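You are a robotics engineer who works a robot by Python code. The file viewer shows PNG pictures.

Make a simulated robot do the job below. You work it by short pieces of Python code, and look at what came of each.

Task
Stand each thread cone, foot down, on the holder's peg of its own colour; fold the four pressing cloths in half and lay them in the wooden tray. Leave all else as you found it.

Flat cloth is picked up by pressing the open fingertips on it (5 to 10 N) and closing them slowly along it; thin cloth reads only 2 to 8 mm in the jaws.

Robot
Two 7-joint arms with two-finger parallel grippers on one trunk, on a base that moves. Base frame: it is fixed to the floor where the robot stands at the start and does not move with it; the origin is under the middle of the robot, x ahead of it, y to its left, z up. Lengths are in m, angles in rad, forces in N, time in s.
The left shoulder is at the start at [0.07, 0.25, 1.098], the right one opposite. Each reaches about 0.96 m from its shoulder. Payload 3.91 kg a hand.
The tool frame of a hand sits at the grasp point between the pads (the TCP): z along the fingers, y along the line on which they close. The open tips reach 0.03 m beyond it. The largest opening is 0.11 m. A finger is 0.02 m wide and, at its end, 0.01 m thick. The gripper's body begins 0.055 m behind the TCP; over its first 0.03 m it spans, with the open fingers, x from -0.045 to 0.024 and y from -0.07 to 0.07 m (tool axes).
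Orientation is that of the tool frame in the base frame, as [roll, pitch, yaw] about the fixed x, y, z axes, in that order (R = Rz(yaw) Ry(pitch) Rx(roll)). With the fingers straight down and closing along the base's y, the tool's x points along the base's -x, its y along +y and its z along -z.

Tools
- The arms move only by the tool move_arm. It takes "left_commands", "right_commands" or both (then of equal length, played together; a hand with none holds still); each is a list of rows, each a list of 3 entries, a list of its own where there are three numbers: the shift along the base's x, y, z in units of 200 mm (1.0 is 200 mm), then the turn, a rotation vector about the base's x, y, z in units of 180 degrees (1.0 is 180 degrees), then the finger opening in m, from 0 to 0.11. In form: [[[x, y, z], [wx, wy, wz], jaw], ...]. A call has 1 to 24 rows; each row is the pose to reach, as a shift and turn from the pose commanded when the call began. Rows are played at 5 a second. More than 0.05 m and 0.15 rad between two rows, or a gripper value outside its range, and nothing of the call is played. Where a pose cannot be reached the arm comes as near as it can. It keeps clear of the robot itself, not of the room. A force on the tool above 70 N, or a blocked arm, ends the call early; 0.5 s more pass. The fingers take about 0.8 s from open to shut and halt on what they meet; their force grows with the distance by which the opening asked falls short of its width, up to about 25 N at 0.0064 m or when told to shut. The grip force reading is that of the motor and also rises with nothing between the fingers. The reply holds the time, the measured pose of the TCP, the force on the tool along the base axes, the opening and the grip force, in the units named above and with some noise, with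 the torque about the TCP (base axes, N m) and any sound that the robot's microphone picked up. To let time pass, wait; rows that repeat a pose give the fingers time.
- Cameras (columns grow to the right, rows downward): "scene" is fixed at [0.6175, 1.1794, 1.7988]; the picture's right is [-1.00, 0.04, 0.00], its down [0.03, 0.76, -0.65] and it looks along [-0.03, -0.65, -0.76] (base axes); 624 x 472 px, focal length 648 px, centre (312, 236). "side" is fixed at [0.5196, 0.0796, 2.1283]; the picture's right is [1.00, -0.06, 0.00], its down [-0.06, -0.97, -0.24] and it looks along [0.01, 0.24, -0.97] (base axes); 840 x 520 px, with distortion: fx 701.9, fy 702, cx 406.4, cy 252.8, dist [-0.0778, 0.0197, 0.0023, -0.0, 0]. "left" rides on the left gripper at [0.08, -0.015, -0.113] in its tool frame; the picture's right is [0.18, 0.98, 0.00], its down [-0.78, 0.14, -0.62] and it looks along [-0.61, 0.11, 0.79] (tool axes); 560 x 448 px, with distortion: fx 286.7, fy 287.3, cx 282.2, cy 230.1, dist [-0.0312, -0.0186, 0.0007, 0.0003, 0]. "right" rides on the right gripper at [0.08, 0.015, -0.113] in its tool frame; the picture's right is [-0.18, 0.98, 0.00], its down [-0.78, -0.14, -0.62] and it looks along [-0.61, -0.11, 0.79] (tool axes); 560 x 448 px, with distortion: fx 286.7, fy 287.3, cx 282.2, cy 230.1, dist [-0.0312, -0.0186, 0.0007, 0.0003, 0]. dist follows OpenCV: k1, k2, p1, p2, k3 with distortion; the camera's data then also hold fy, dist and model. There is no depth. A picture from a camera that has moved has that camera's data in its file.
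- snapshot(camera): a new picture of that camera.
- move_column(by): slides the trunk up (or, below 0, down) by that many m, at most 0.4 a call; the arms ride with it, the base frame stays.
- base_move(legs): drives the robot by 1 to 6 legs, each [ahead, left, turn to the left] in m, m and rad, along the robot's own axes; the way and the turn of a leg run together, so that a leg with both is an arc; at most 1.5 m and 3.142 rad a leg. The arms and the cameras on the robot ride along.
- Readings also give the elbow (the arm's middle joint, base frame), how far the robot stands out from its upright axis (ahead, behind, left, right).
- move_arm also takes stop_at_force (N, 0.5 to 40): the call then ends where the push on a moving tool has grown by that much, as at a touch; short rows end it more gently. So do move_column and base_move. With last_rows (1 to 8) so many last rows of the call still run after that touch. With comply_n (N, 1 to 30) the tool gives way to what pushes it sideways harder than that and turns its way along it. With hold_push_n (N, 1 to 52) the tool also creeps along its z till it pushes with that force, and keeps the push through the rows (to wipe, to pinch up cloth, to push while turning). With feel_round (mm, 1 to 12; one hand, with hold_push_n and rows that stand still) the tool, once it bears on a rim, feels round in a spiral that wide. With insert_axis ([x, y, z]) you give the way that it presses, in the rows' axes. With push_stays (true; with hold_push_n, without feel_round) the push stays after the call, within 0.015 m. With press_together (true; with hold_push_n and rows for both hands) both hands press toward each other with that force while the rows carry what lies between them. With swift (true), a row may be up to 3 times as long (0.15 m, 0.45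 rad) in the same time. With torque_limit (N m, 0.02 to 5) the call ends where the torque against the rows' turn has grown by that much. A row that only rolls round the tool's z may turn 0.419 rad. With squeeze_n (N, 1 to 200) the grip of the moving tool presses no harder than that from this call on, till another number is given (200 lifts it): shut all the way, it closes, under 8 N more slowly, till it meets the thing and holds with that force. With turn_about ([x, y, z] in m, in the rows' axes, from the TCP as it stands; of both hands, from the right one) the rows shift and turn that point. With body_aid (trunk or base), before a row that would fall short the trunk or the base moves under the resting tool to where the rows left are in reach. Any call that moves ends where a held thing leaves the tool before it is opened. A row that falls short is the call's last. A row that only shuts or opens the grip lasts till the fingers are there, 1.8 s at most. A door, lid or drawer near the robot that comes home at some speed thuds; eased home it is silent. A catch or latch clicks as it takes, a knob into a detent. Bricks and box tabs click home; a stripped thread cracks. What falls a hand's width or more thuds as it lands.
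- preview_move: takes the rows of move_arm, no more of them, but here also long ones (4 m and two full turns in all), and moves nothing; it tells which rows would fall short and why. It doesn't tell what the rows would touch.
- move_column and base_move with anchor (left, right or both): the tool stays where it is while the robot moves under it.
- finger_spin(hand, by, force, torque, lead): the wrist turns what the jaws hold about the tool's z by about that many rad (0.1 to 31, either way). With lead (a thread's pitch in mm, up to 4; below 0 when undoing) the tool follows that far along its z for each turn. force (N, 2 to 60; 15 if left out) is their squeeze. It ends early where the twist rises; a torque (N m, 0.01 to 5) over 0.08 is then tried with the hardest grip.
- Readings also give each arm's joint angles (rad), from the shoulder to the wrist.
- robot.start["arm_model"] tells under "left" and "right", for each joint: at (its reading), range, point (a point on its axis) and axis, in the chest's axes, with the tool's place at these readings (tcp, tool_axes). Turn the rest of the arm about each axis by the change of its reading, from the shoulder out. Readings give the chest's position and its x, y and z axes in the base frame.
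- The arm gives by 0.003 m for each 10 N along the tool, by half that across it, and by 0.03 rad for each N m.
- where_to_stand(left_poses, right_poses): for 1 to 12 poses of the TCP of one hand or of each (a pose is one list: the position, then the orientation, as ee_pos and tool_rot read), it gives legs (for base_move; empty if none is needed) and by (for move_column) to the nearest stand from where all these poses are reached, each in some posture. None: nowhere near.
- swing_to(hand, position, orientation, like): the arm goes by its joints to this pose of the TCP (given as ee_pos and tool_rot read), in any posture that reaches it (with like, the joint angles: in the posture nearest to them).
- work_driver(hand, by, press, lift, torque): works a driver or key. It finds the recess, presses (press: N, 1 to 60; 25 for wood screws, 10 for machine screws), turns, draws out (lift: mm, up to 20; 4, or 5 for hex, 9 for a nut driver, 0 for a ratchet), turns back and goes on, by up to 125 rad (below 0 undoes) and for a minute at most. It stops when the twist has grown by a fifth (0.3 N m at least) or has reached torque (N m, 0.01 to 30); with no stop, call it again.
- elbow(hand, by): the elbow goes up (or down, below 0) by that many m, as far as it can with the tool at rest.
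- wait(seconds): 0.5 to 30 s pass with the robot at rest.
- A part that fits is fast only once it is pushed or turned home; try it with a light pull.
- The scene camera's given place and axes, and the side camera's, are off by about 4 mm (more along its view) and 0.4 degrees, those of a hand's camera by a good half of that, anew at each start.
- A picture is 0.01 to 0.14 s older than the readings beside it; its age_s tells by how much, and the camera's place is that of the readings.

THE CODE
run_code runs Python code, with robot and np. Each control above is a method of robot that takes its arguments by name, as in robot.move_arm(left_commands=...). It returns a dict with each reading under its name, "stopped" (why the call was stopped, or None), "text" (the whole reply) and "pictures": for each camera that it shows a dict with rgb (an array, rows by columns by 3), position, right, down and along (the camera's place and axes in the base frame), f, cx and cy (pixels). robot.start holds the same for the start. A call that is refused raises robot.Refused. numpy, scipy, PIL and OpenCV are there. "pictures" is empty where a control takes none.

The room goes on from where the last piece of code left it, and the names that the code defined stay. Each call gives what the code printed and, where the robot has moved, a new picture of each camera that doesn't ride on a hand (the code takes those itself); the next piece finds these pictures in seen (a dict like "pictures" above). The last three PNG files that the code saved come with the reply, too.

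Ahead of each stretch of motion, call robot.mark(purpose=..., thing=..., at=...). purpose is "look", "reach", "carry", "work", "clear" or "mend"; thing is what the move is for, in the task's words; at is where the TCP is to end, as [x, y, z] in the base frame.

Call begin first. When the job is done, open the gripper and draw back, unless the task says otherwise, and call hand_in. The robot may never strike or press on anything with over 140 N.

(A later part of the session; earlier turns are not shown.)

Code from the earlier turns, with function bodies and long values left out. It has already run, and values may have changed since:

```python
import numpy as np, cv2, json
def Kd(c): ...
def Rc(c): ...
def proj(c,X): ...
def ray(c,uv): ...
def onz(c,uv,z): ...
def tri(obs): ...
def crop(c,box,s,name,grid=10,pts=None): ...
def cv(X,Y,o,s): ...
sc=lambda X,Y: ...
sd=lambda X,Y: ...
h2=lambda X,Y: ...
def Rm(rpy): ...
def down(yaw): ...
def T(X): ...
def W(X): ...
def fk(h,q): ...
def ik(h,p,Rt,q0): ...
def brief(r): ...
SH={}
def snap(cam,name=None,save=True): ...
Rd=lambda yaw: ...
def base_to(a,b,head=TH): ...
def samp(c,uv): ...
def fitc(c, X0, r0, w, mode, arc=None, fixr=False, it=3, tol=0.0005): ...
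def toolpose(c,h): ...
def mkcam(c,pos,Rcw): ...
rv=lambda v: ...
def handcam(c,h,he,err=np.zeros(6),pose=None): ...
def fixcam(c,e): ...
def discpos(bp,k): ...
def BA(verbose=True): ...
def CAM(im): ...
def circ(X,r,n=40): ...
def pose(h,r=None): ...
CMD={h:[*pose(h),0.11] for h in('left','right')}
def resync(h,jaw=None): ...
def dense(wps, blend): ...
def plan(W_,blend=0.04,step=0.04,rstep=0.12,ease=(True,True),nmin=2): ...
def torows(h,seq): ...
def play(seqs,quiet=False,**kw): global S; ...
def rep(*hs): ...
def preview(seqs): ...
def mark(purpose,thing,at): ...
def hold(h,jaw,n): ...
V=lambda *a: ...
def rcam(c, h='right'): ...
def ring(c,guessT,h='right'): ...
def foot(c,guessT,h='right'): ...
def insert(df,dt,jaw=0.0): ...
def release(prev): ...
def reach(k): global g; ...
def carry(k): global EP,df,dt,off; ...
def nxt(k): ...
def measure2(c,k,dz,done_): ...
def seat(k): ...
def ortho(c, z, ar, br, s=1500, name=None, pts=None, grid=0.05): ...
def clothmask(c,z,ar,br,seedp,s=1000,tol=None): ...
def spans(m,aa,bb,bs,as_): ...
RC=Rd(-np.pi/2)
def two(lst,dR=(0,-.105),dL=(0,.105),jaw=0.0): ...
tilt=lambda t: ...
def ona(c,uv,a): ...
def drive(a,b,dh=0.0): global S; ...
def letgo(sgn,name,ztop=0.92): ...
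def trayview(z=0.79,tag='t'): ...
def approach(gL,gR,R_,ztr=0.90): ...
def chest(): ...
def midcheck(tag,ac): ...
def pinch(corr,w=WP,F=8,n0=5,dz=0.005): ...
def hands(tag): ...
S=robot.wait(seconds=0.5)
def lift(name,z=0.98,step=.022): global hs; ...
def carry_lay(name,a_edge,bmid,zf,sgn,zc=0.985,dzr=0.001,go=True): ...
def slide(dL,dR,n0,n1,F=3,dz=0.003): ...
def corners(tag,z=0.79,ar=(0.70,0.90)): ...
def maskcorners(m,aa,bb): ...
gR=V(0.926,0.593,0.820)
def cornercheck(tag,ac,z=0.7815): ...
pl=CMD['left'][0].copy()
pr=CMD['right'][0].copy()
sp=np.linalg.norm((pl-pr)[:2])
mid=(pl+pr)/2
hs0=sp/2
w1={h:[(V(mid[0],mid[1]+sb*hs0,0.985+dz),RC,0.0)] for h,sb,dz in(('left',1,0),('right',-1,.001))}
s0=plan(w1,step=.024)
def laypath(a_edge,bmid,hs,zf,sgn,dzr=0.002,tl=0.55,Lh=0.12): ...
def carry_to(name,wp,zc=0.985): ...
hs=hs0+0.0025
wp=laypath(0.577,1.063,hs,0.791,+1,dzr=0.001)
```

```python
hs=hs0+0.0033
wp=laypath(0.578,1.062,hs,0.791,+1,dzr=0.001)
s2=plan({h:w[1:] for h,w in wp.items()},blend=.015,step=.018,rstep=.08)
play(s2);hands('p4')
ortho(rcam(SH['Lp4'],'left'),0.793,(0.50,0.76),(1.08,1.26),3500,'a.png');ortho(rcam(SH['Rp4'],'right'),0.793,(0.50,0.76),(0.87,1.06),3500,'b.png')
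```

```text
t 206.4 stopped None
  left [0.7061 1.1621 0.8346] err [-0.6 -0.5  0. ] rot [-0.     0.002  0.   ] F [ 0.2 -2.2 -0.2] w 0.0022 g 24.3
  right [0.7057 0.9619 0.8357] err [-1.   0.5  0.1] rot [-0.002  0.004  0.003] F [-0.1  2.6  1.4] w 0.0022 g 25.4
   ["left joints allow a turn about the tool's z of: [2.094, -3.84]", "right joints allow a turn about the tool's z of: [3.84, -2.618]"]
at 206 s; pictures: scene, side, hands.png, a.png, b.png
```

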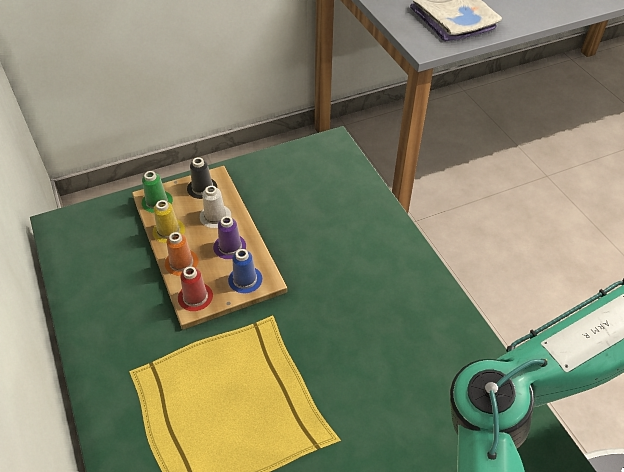

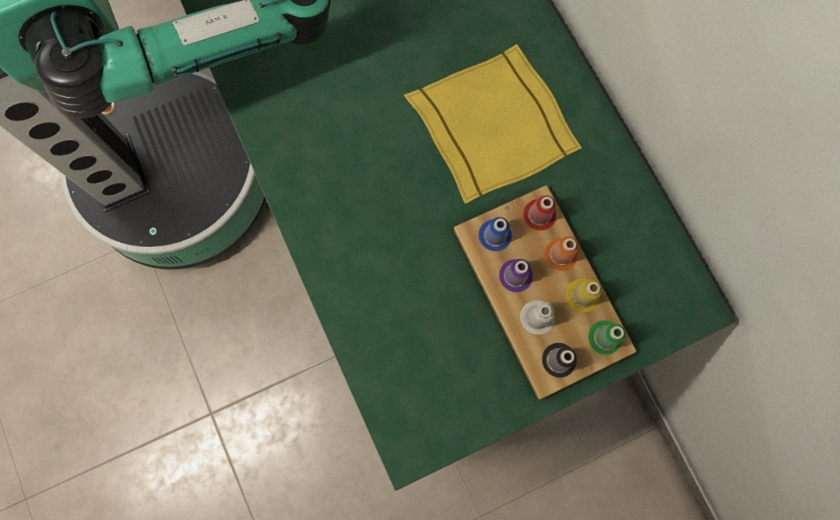

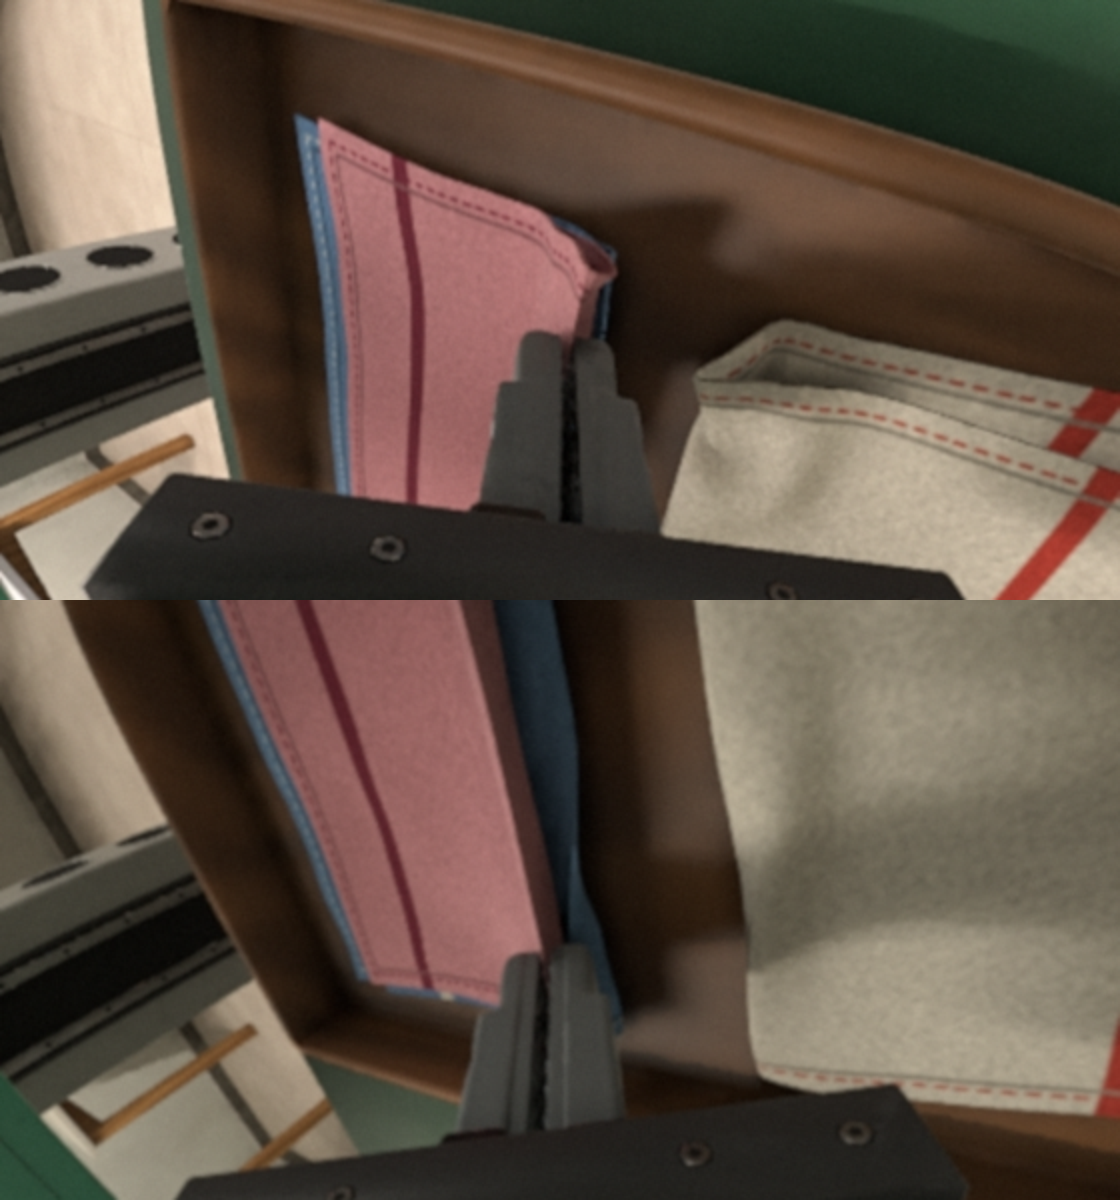

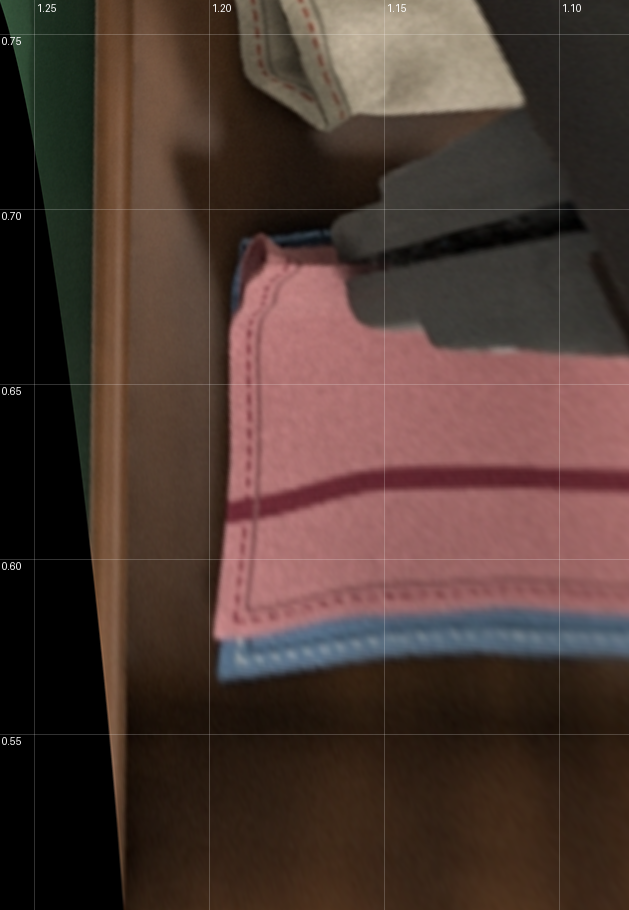

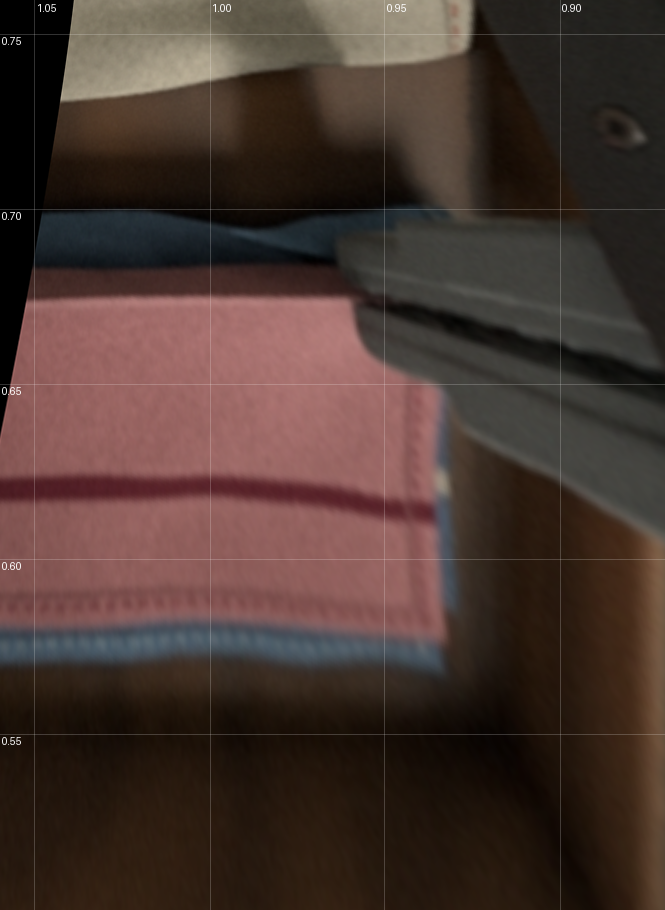

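```python
letgo(+1,'pink pressing cloth',ztop=0.92);trayview(z=0.793,tag='p5')
```

```text
t 209.4 stopped None
  left [0.7031 1.1627 0.9195] err [-0.6  0.1 -0.5] rot [ 0.003  0.005 -0.004] F [ 0.1  0.2 -0.6] w 0.0502 g 0.0
  right [0.7026 0.9614 0.9199] err [-1.1  0.  -0.1] rot [-0.003  0.     0.001] F [-0.   0.2 -0.1] w 0.0502 g 0.2
   ["left joints allow a turn about the tool's z of: [2.269, -3.491]", "right joints allow a turn about the tool's z of: [3.142, -2.793]"]
at 209 s; pictures: scene, side, hands.png, tray.png
```

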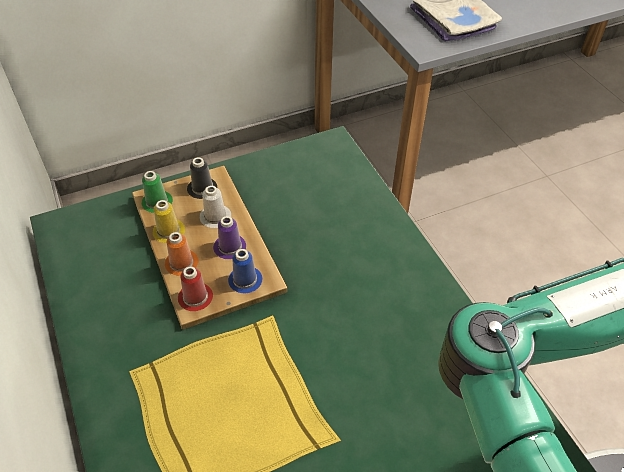

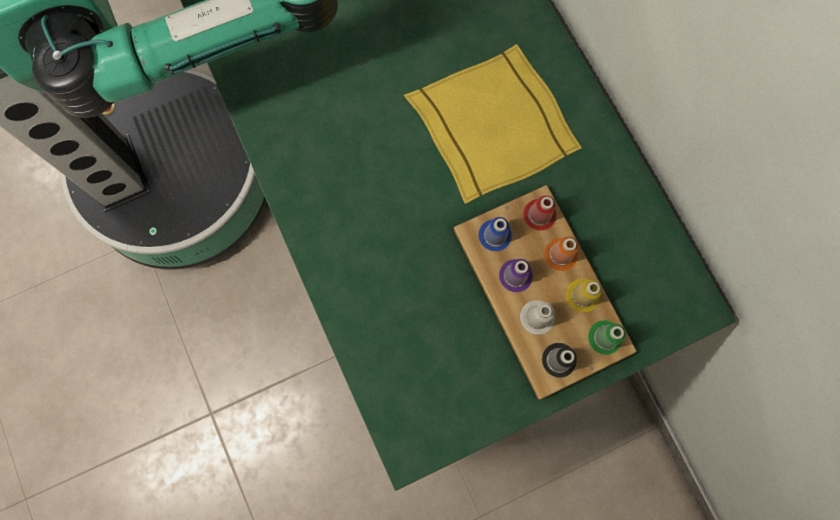

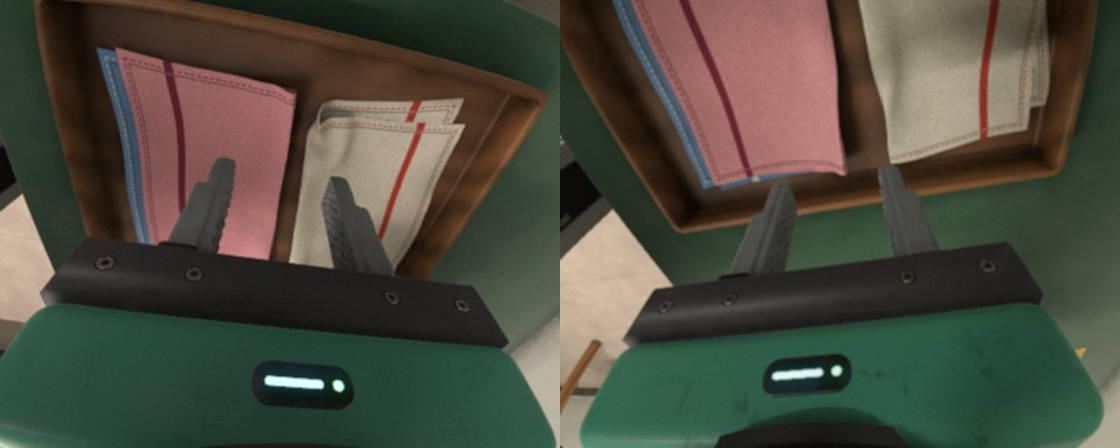

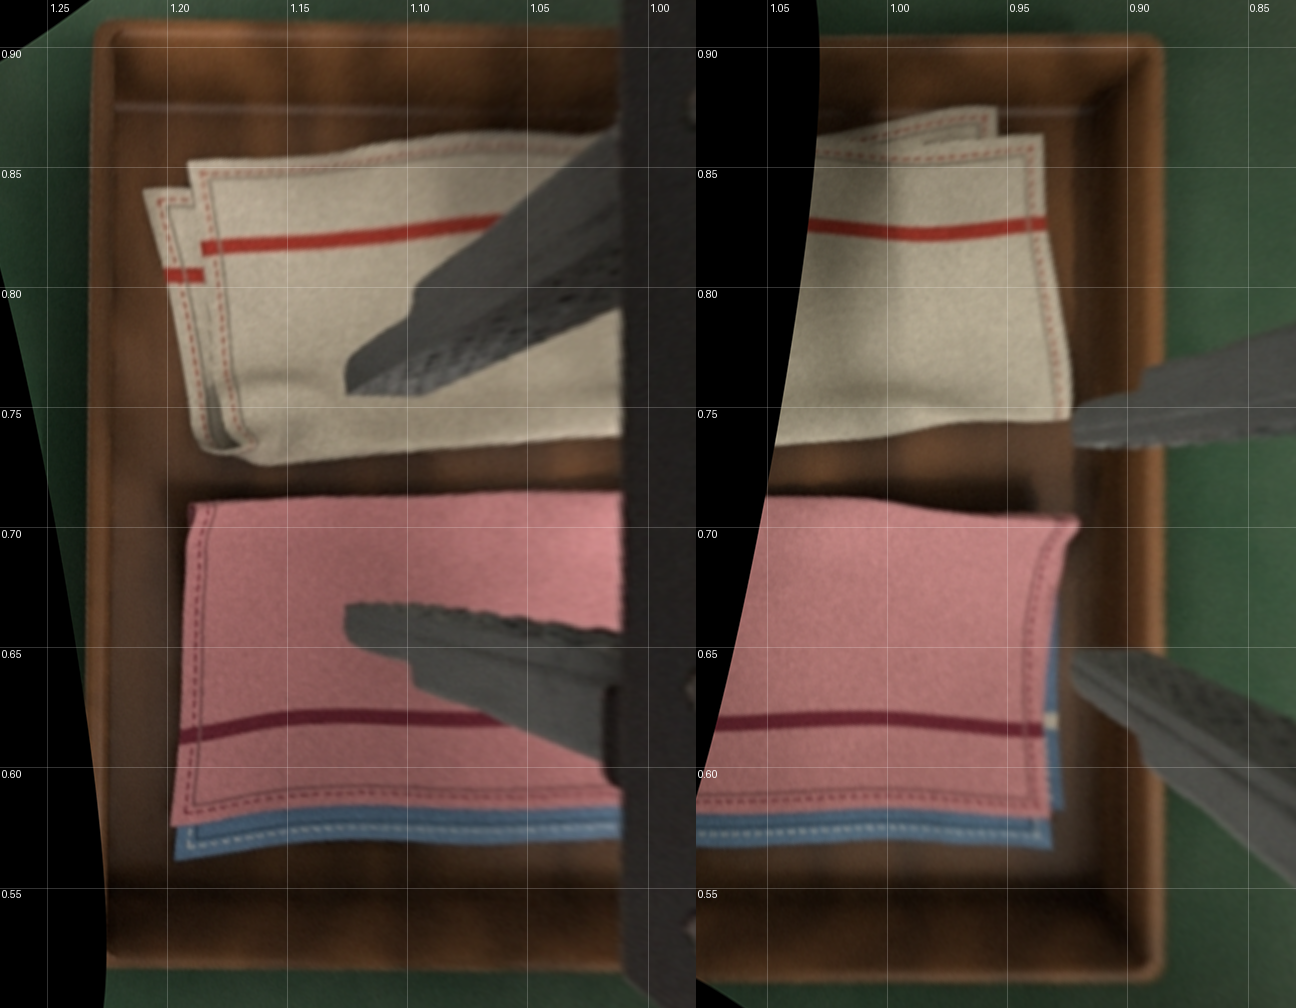

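```python
RY=Rd(-np.pi/2+0.032)
gR=V(0.9375,0.268,0.820);gL=V(0.932,0.464,0.820)
mark('reach','yellow pressing cloth',gR)
drive(0.19,0.50)
sq=approach(gL,gR,RY)
pv=robot.preview_move(**{h+'_commands':torows(h,q) for h,q in sq.items()})['text'];print(pv)
assert 'every row' in pv
play(sq)
cy0=cornercheck('y0',0.933)
```

```text
t 212.2 stopped None
  left [0.7153 0.7949 0.9197] err [0. 0. 0.] rot [0. 0. 0.] F [-0.2  0.1 -0.2] w 0.0502 g 0.0
  right [0.7145 0.5937 0.9198] err [0. 0. 0.] rot [0. 0. 0.] F [-0.2  0.2 -0.1] w 0.0502 g 0.1
[-0.0087, 0.5343, 0.371] [0.1887 0.4999 0.    ]
every row is in reach
t 215.9 stopped None
  left [0.9321 0.4638 0.8197] err [ 0.1 -0.2 -0.3] rot [ 0.002 -0.002 -0.003] F [-0.1  0.3 -0.2] w 0.0502 g 0.0
  right [0.9379 0.2686 0.8201] err [0.4 0.6 0.1] rot [ 0.002 -0.002 -0.001] F [-0.1  0.2 -0.2] w 0.0502 g 0.0
   ["left joints allow a turn about the tool's z of: [2.269, -3.665]", "right joints allow a turn about the tool's z of: [4.014, -1.92]"]
left near [0.7928 0.498 ] far [1.0598 0.501 ] mid [0.9263 0.4995] tcp [0.9321 0.4638 0.8197]
right near [0.8043 0.2349] far [1.0703 0.2444] mid [0.9373 0.2396] tcp [0.9379 0.2686 0.8201]
at 216 s; pictures: scene, side, y0.png
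```

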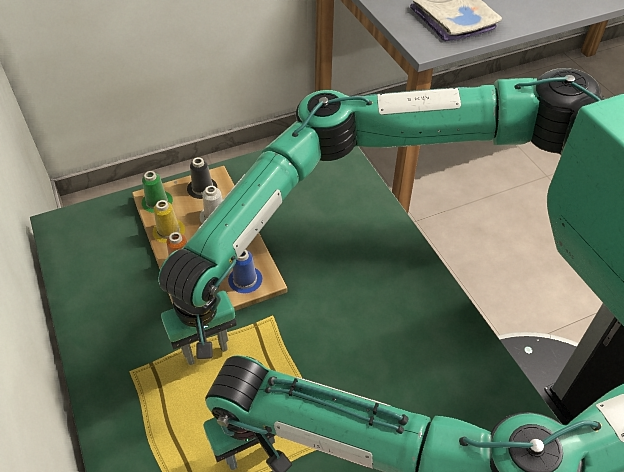

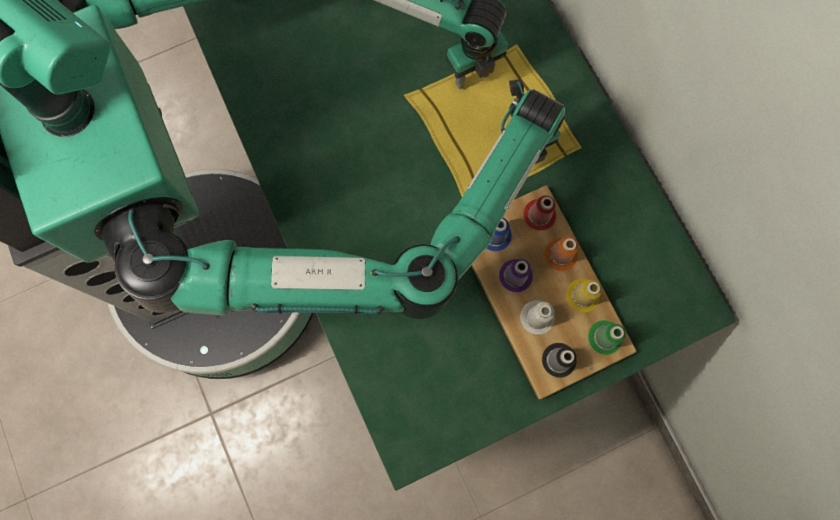

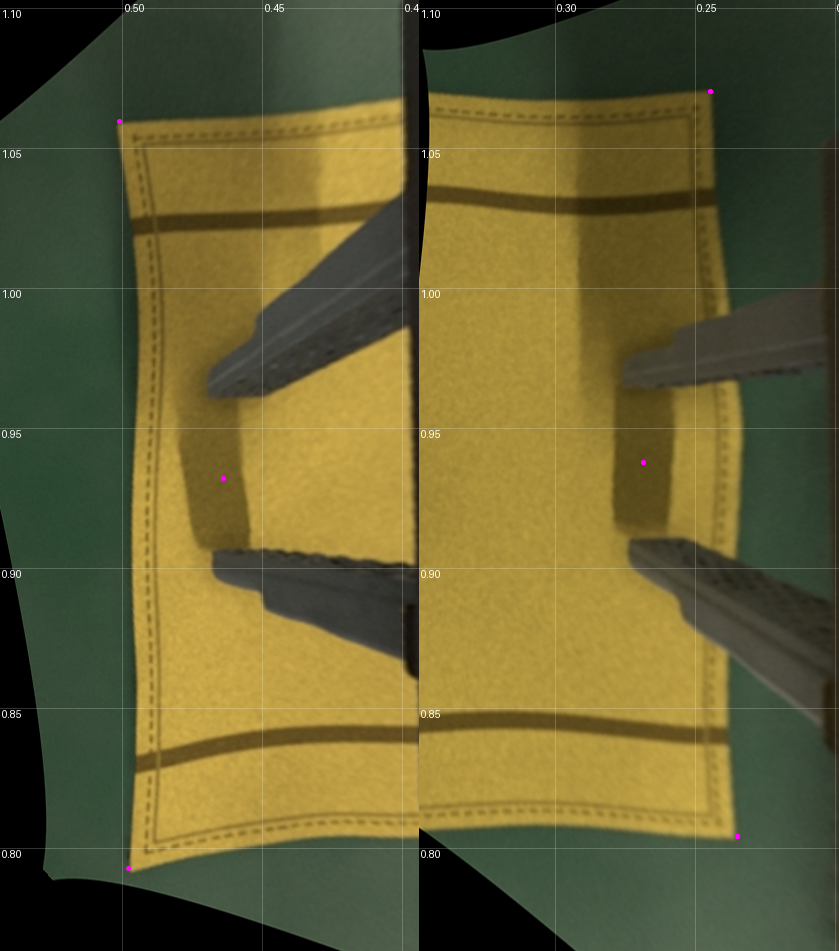

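```python
mark('work','yellow pressing cloth',gR-[0,0,.008])
r=pinch({'left':(-0.0012,-0.002),'right':(-0.0003,-0.001)},F=7)
hands('y1');cy1=cornercheck('y1b',0.933)
```

```text
t 225.1 stopped None
  left [0.931  0.4622 0.8089] err [0. 0. 0.] rot [0. 0. 0.] F [1.6 0.2 7.1] w 0.0022 g 25.6
  right [0.937  0.2679 0.8097] err [0. 0. 0.] rot [0. 0. 0.] F [-3.9  0.4  6.9] w 0.0059 g 5.1
   ["left joints allow a turn about the tool's z of: [2.094, -3.665]", "right joints allow a turn about the tool's z of: [4.014, -1.92]"]
['left_mean force: [0.66, 0.46, 7.17]', 'right_mean force: [-2.69, -0.77, 6.97]']
left near [0.8078 0.4974] far [1.0438 0.4989] mid [0.9258 0.4982] tcp [0.931  0.4622 0.8089]
right near [0.8203 0.2357] far [1.0518 0.2417] mid [0.936  0.2387] tcp [0.937  0.2679 0.8097]
at 225 s; pictures: scene, side, hands.png, y1b.png
```

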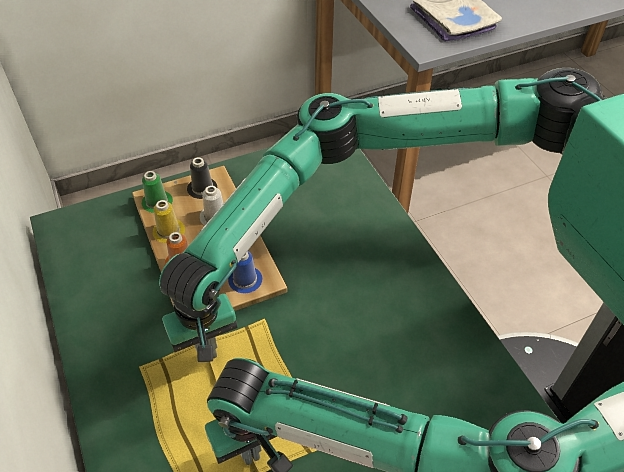

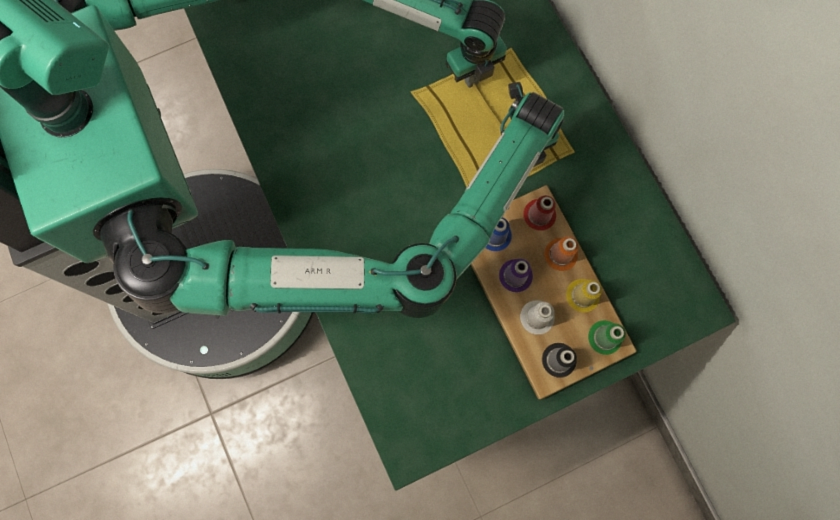

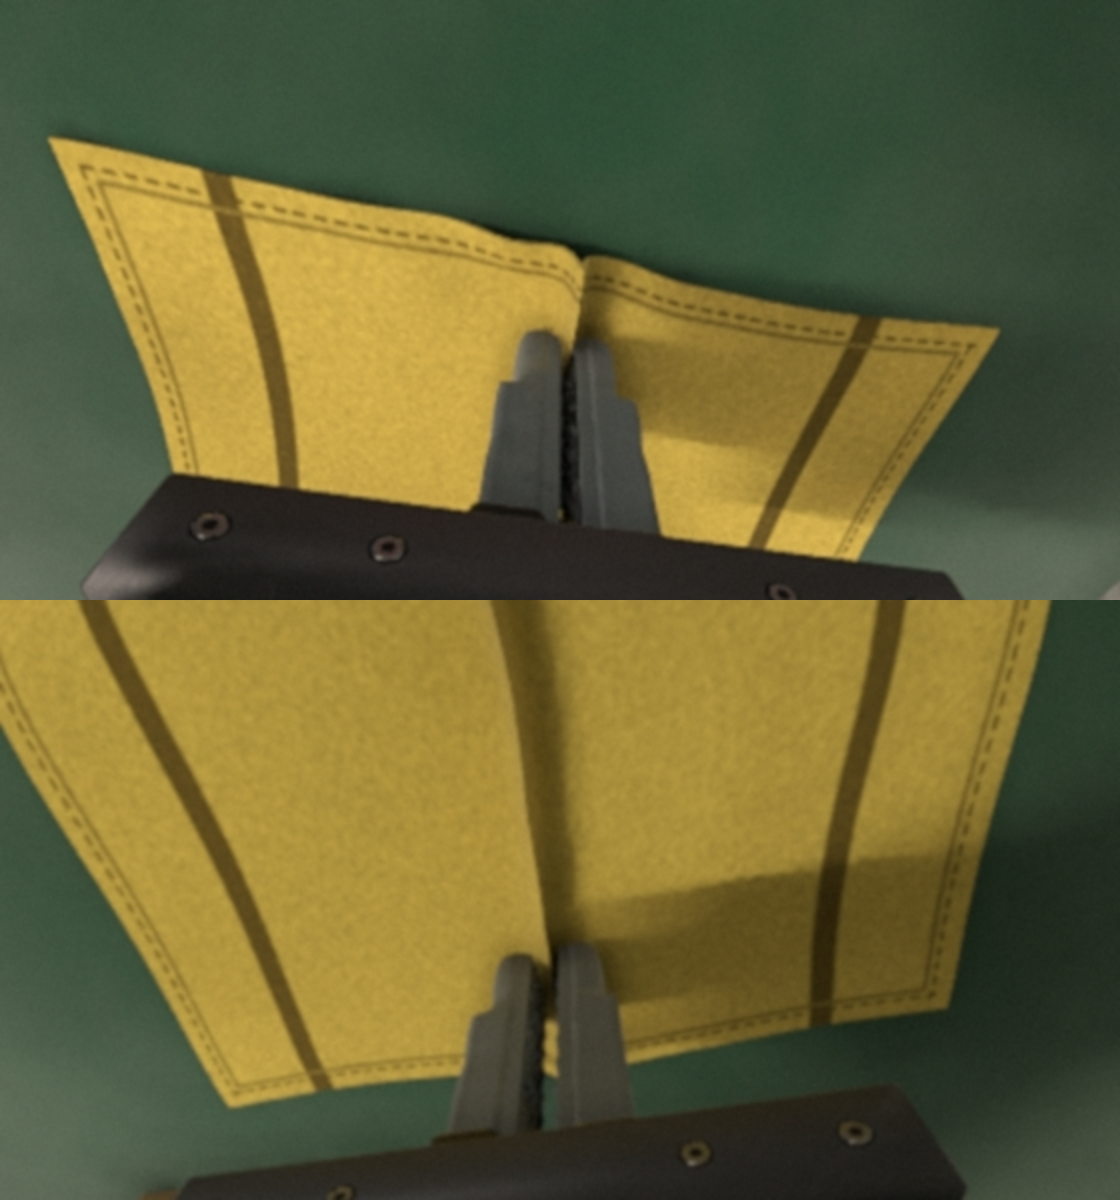

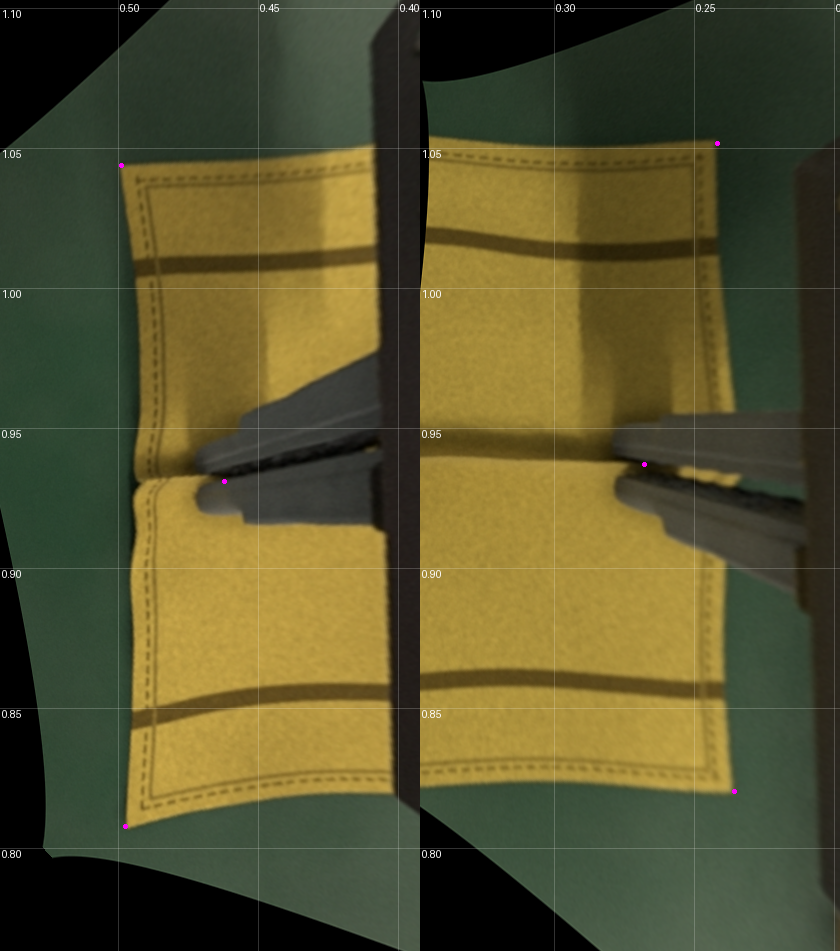

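```python
r=play({h:[(CMD[h][0]+[0,0,z],CMD[h][1],0.0) for z in(.002,.004,.005)] for h in('left','right')})
if S['right_grasp_force']>15 and S['right_grip_width']>0.0015:
    for h in CMD: resync(h)
    pl=CMD['left'][0].copy();pr=CMD['right'][0].copy();sp=np.linalg.norm((pl-pr)[:2]);mid=(pl+pr)/2;print(sp)
    hs0=sp/2
    s0=plan({h:[(V(mid[0],mid[1]+sb*hs0,0.985+dz),RC,0.0)] for h,sb,dz in(('left',1,0),('right',-1,.001))},step=.024)
    mark('work','yellow pressing cloth',s0['right'][-1][0]);play(s0)
hands('y2')
```

```text
t 226.6 stopped None
  left [0.9316 0.4623 0.8103] err [ 0.6  0.1 -3.6] rot [ 0.001  0.003 -0.001] F [-0.1  0.  -0.2] w 0.0022 g 24.5
  right [0.9378 0.2676 0.8109] err [ 0.8 -0.3 -3.8] rot [-0.001 -0.006  0.   ] F [-0.3  0.4 -0.1] w 0.0022 g 24.9
   ["left joints allow a turn about the tool's z of: [2.269, -3.665]", "right joints allow a turn about the tool's z of: [4.014, -1.92]"]
0.19478177532818627
t 229.4 stopped None
  left [0.9346 0.4618 0.9854] err [-0.1 -0.5  0.4] rot [-0.002 -0.004  0.   ] F [ 0.1  0.2 -0.4] w 0.0022 g 24.6
  right [0.9349 0.267  0.9865] err [ 0.2 -0.5  0.5] rot [-0.  0.  0.] F [-0.1  0.   0.1] w 0.0022 g 25.4
   ["left joints allow a turn about the tool's z of: [2.094, -3.665]", "right joints allow a turn about the tool's z of: [3.84, -1.92]"]
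at 230 s; pictures: scene, side, hands.png
```

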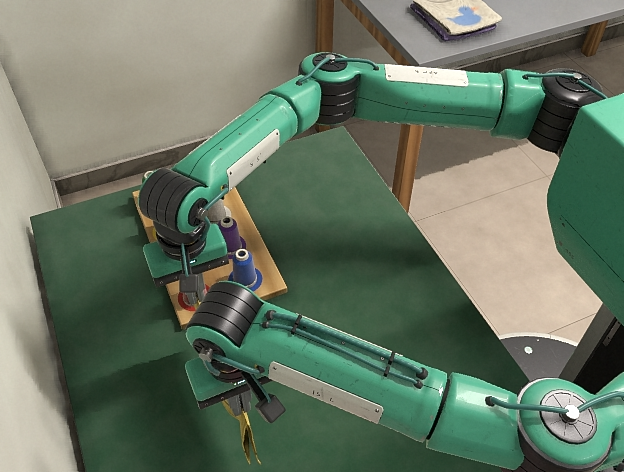

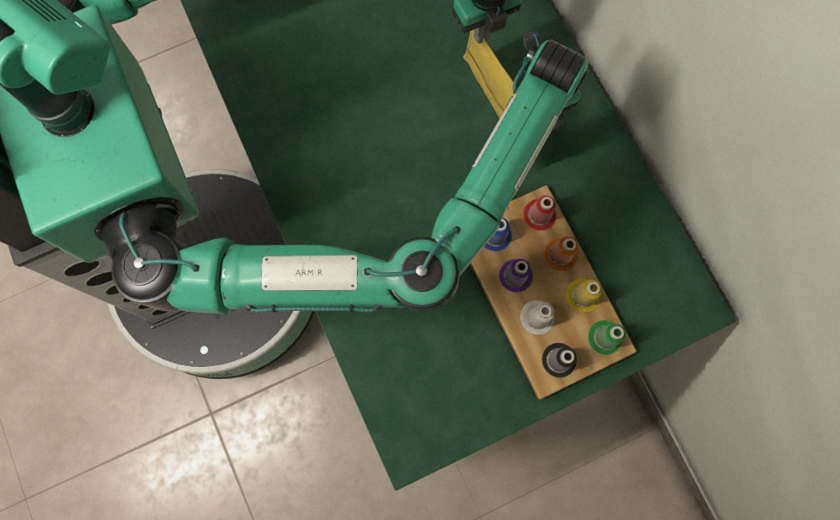

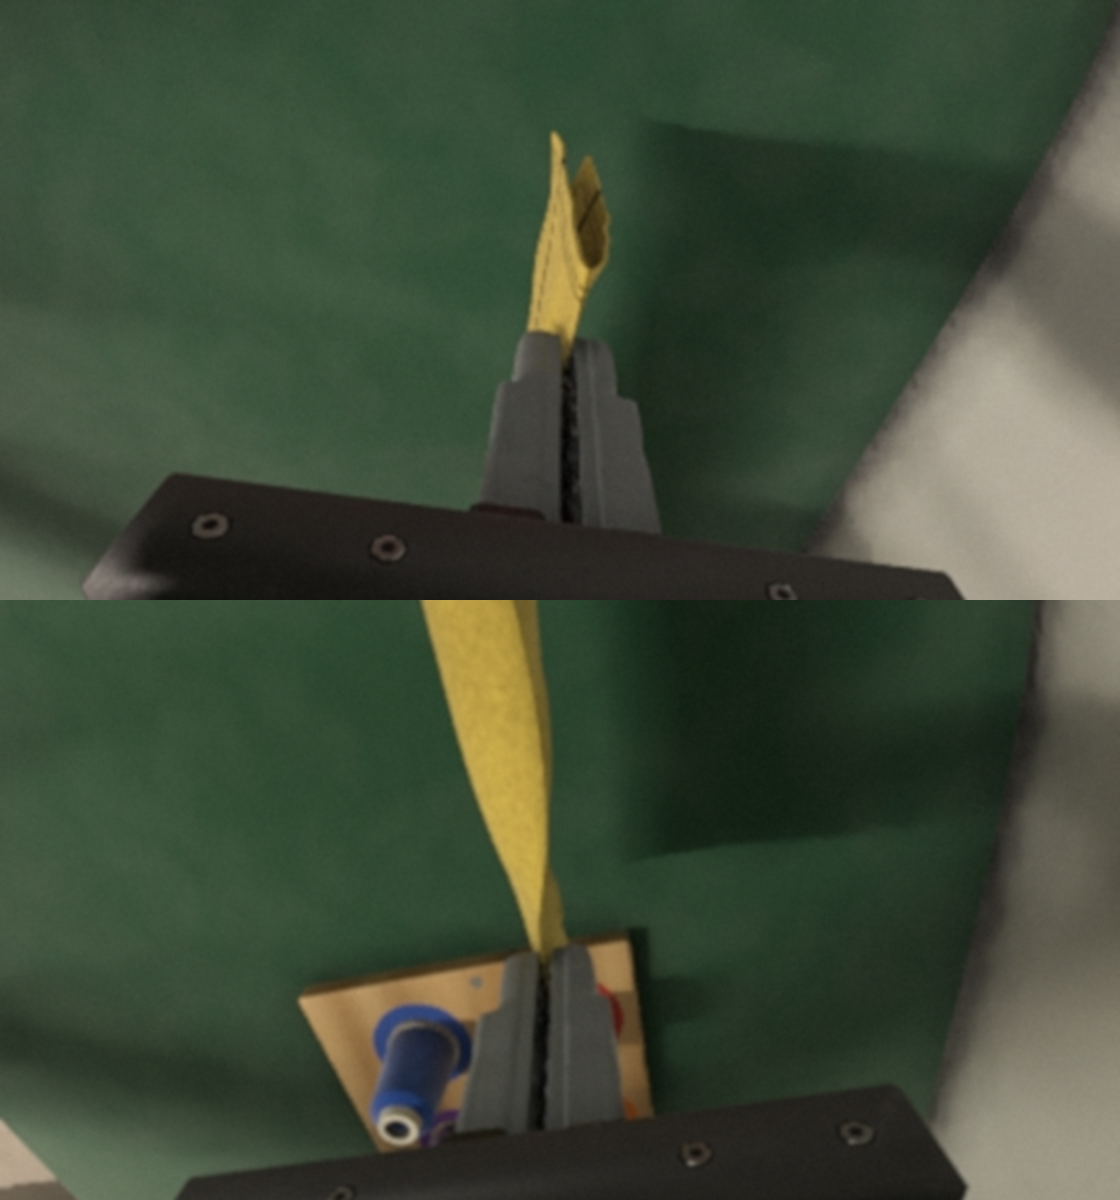

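```python
mark('carry','yellow pressing cloth',V(0.73,0.965,0.84))
drive(0.185,0.865)
hs=hs0+0.0028
wp=laypath(0.858,1.064,hs,0.793,-1,dzr=0.001)
carry_to('yellow pressing cloth',wp);hands('y3')
ortho(rcam(SH['Ly3'],'left'),0.792,(0.66,0.92),(1.03,1.26),3000,'a.png');ortho(rcam(SH['Ry3'],'right'),0.792,(0.66,0.92),(0.87,1.06),3000,'b.png')
```

```text
t 233.2 stopped None
  left [0.9305 0.8302 0.9854] err [0. 0. 0.] rot [0. 0. 0.] F [-0.   0.2 -0.3] w 0.0022 g 25.1
  right [0.9309 0.6354 0.986 ] err [0. 0. 0.] rot [0. 0. 0.] F [-0.1  0.1 -0.1] w 0.0022 g 24.8
[-0.1477, 0.8718, 0.37] [0.1838 0.8649 0.    ]
13 every row is in reach
t 236.3 stopped None
  left [0.8711 1.1663 0.9747] err [-0.9  2.2 -0.3] rot [-0.004  0.004 -0.   ] F [-0.1 -2.3 -0.5] w 0.0022 g 24.8
  right [0.8719 0.9673 0.9761] err [-0.1  3.5  0.1] rot [-0.002 -0.002  0.002] F [-0.4  2.8 -0.2] w 0.0022 g 25.0
   ["left joints allow a turn about the tool's z of: [1.92, -3.84]", "right joints allow a turn about the tool's z of: [3.491, -2.269]"]
at 237 s; pictures: scene, side, hands.png, a.png, b.png
```

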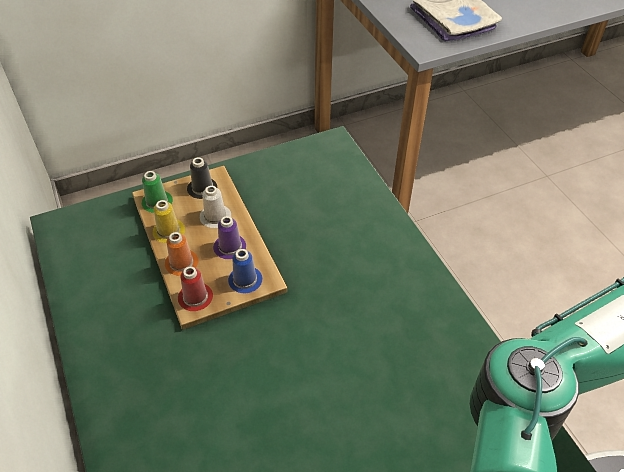

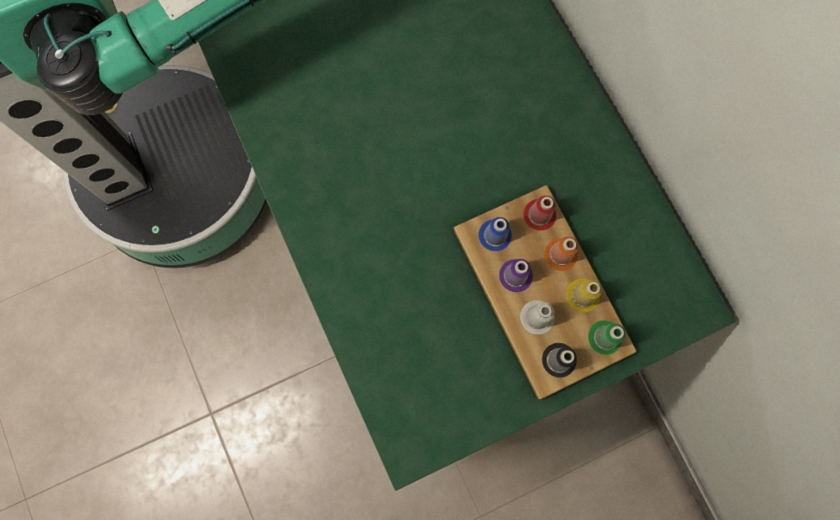

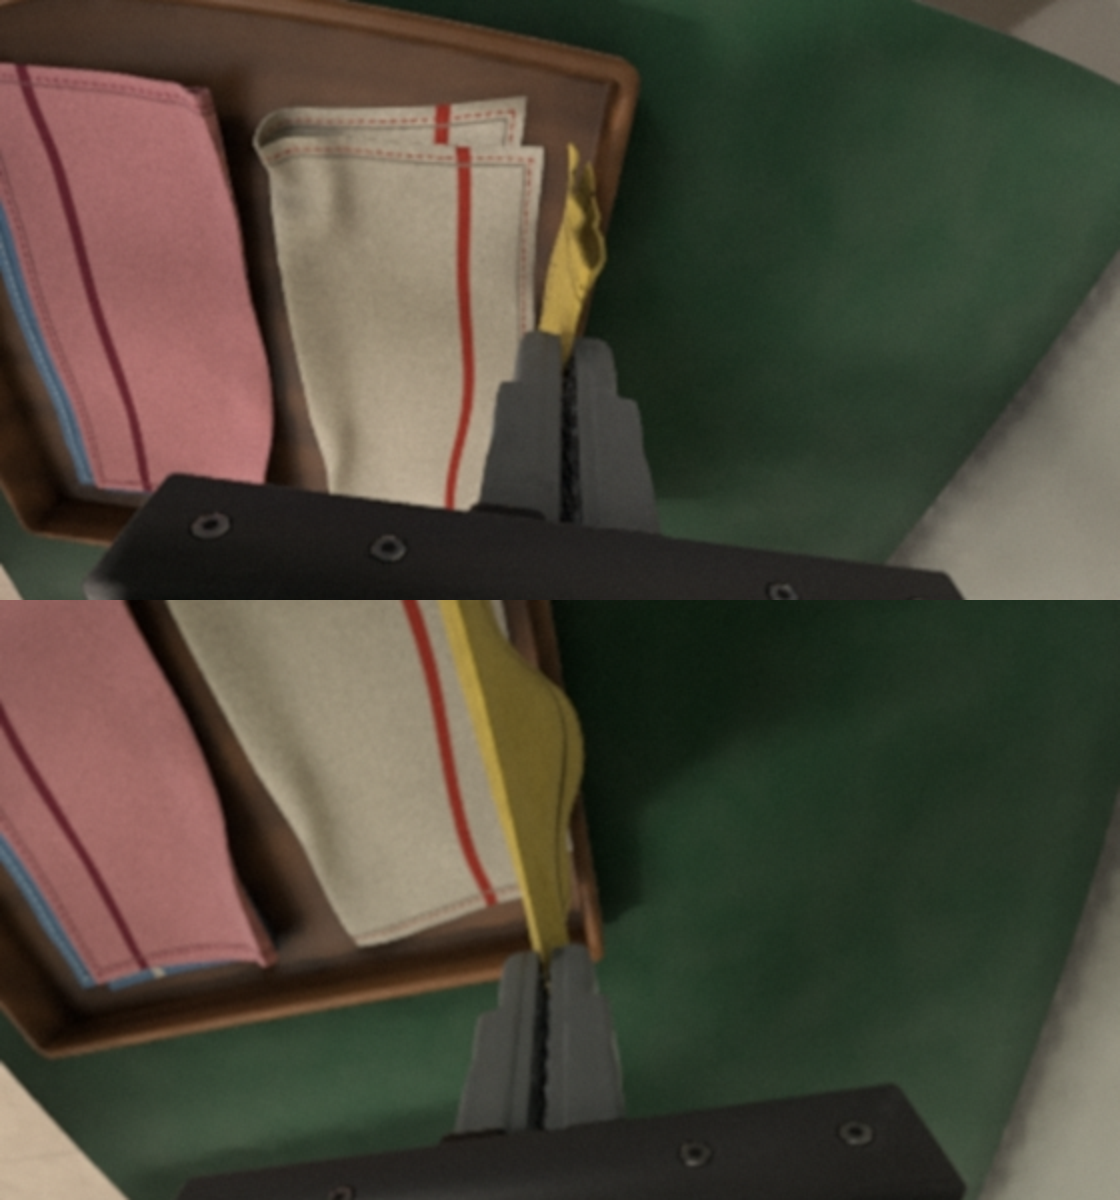

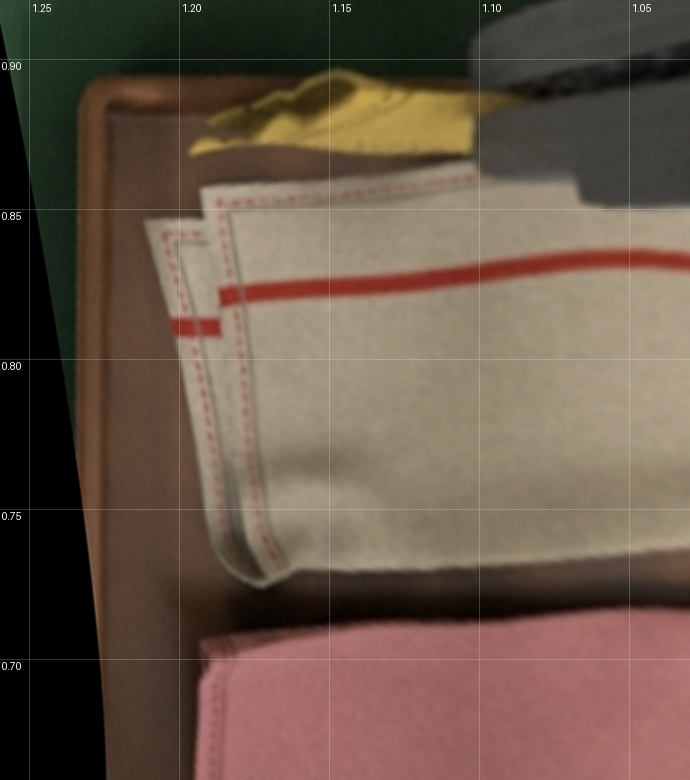

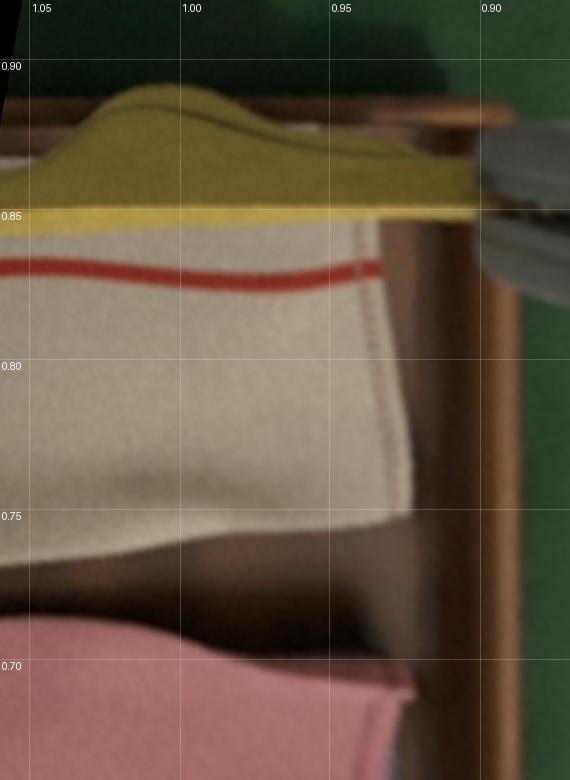

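```python
for h in CMD: resync(h)
print((CMD['left'][0]-CMD['right'][0])[1]/2,hs)
hs=hs0+0.0014
e_={h:[(V(0.863,1.065+sb*hs,0.968+dz),RC,0.0)] for h,sb,dz in(('left',1,0),('right',-1,.001))}
# keep the tracked command consistent with the last order (resync took the loaded pose)
for h in CMD: CMD[h][0]=V(*wp[h][0][0][:2],wp[h][0][0][2]+.010)+V(0,0.0028,0)
play(plan(e_,step=.01));hands('y4')
```

```text
0.09953203441566066 0.10019088766409313
t 238.7 stopped None
  left [0.8619 1.1609 0.9684] err [-1.1 -2.9  0.4] rot [ 0.005 -0.001  0.001] F [ 0.1 -0.5 -0.3] w 0.0022 g 24.9
  right [0.8627 0.9638 0.9692] err [-0.3 -2.4  0.2] rot [-0.002 -0.002  0.002] F [-0.2  0.9 -0.2] w 0.0022 g 25.3
   ["left joints allow a turn about the tool's z of: [2.094, -3.84]", "right joints allow a turn about the tool's z of: [3.491, -2.443]"]
at 240 s; pictures: scene, side, hands.png
```

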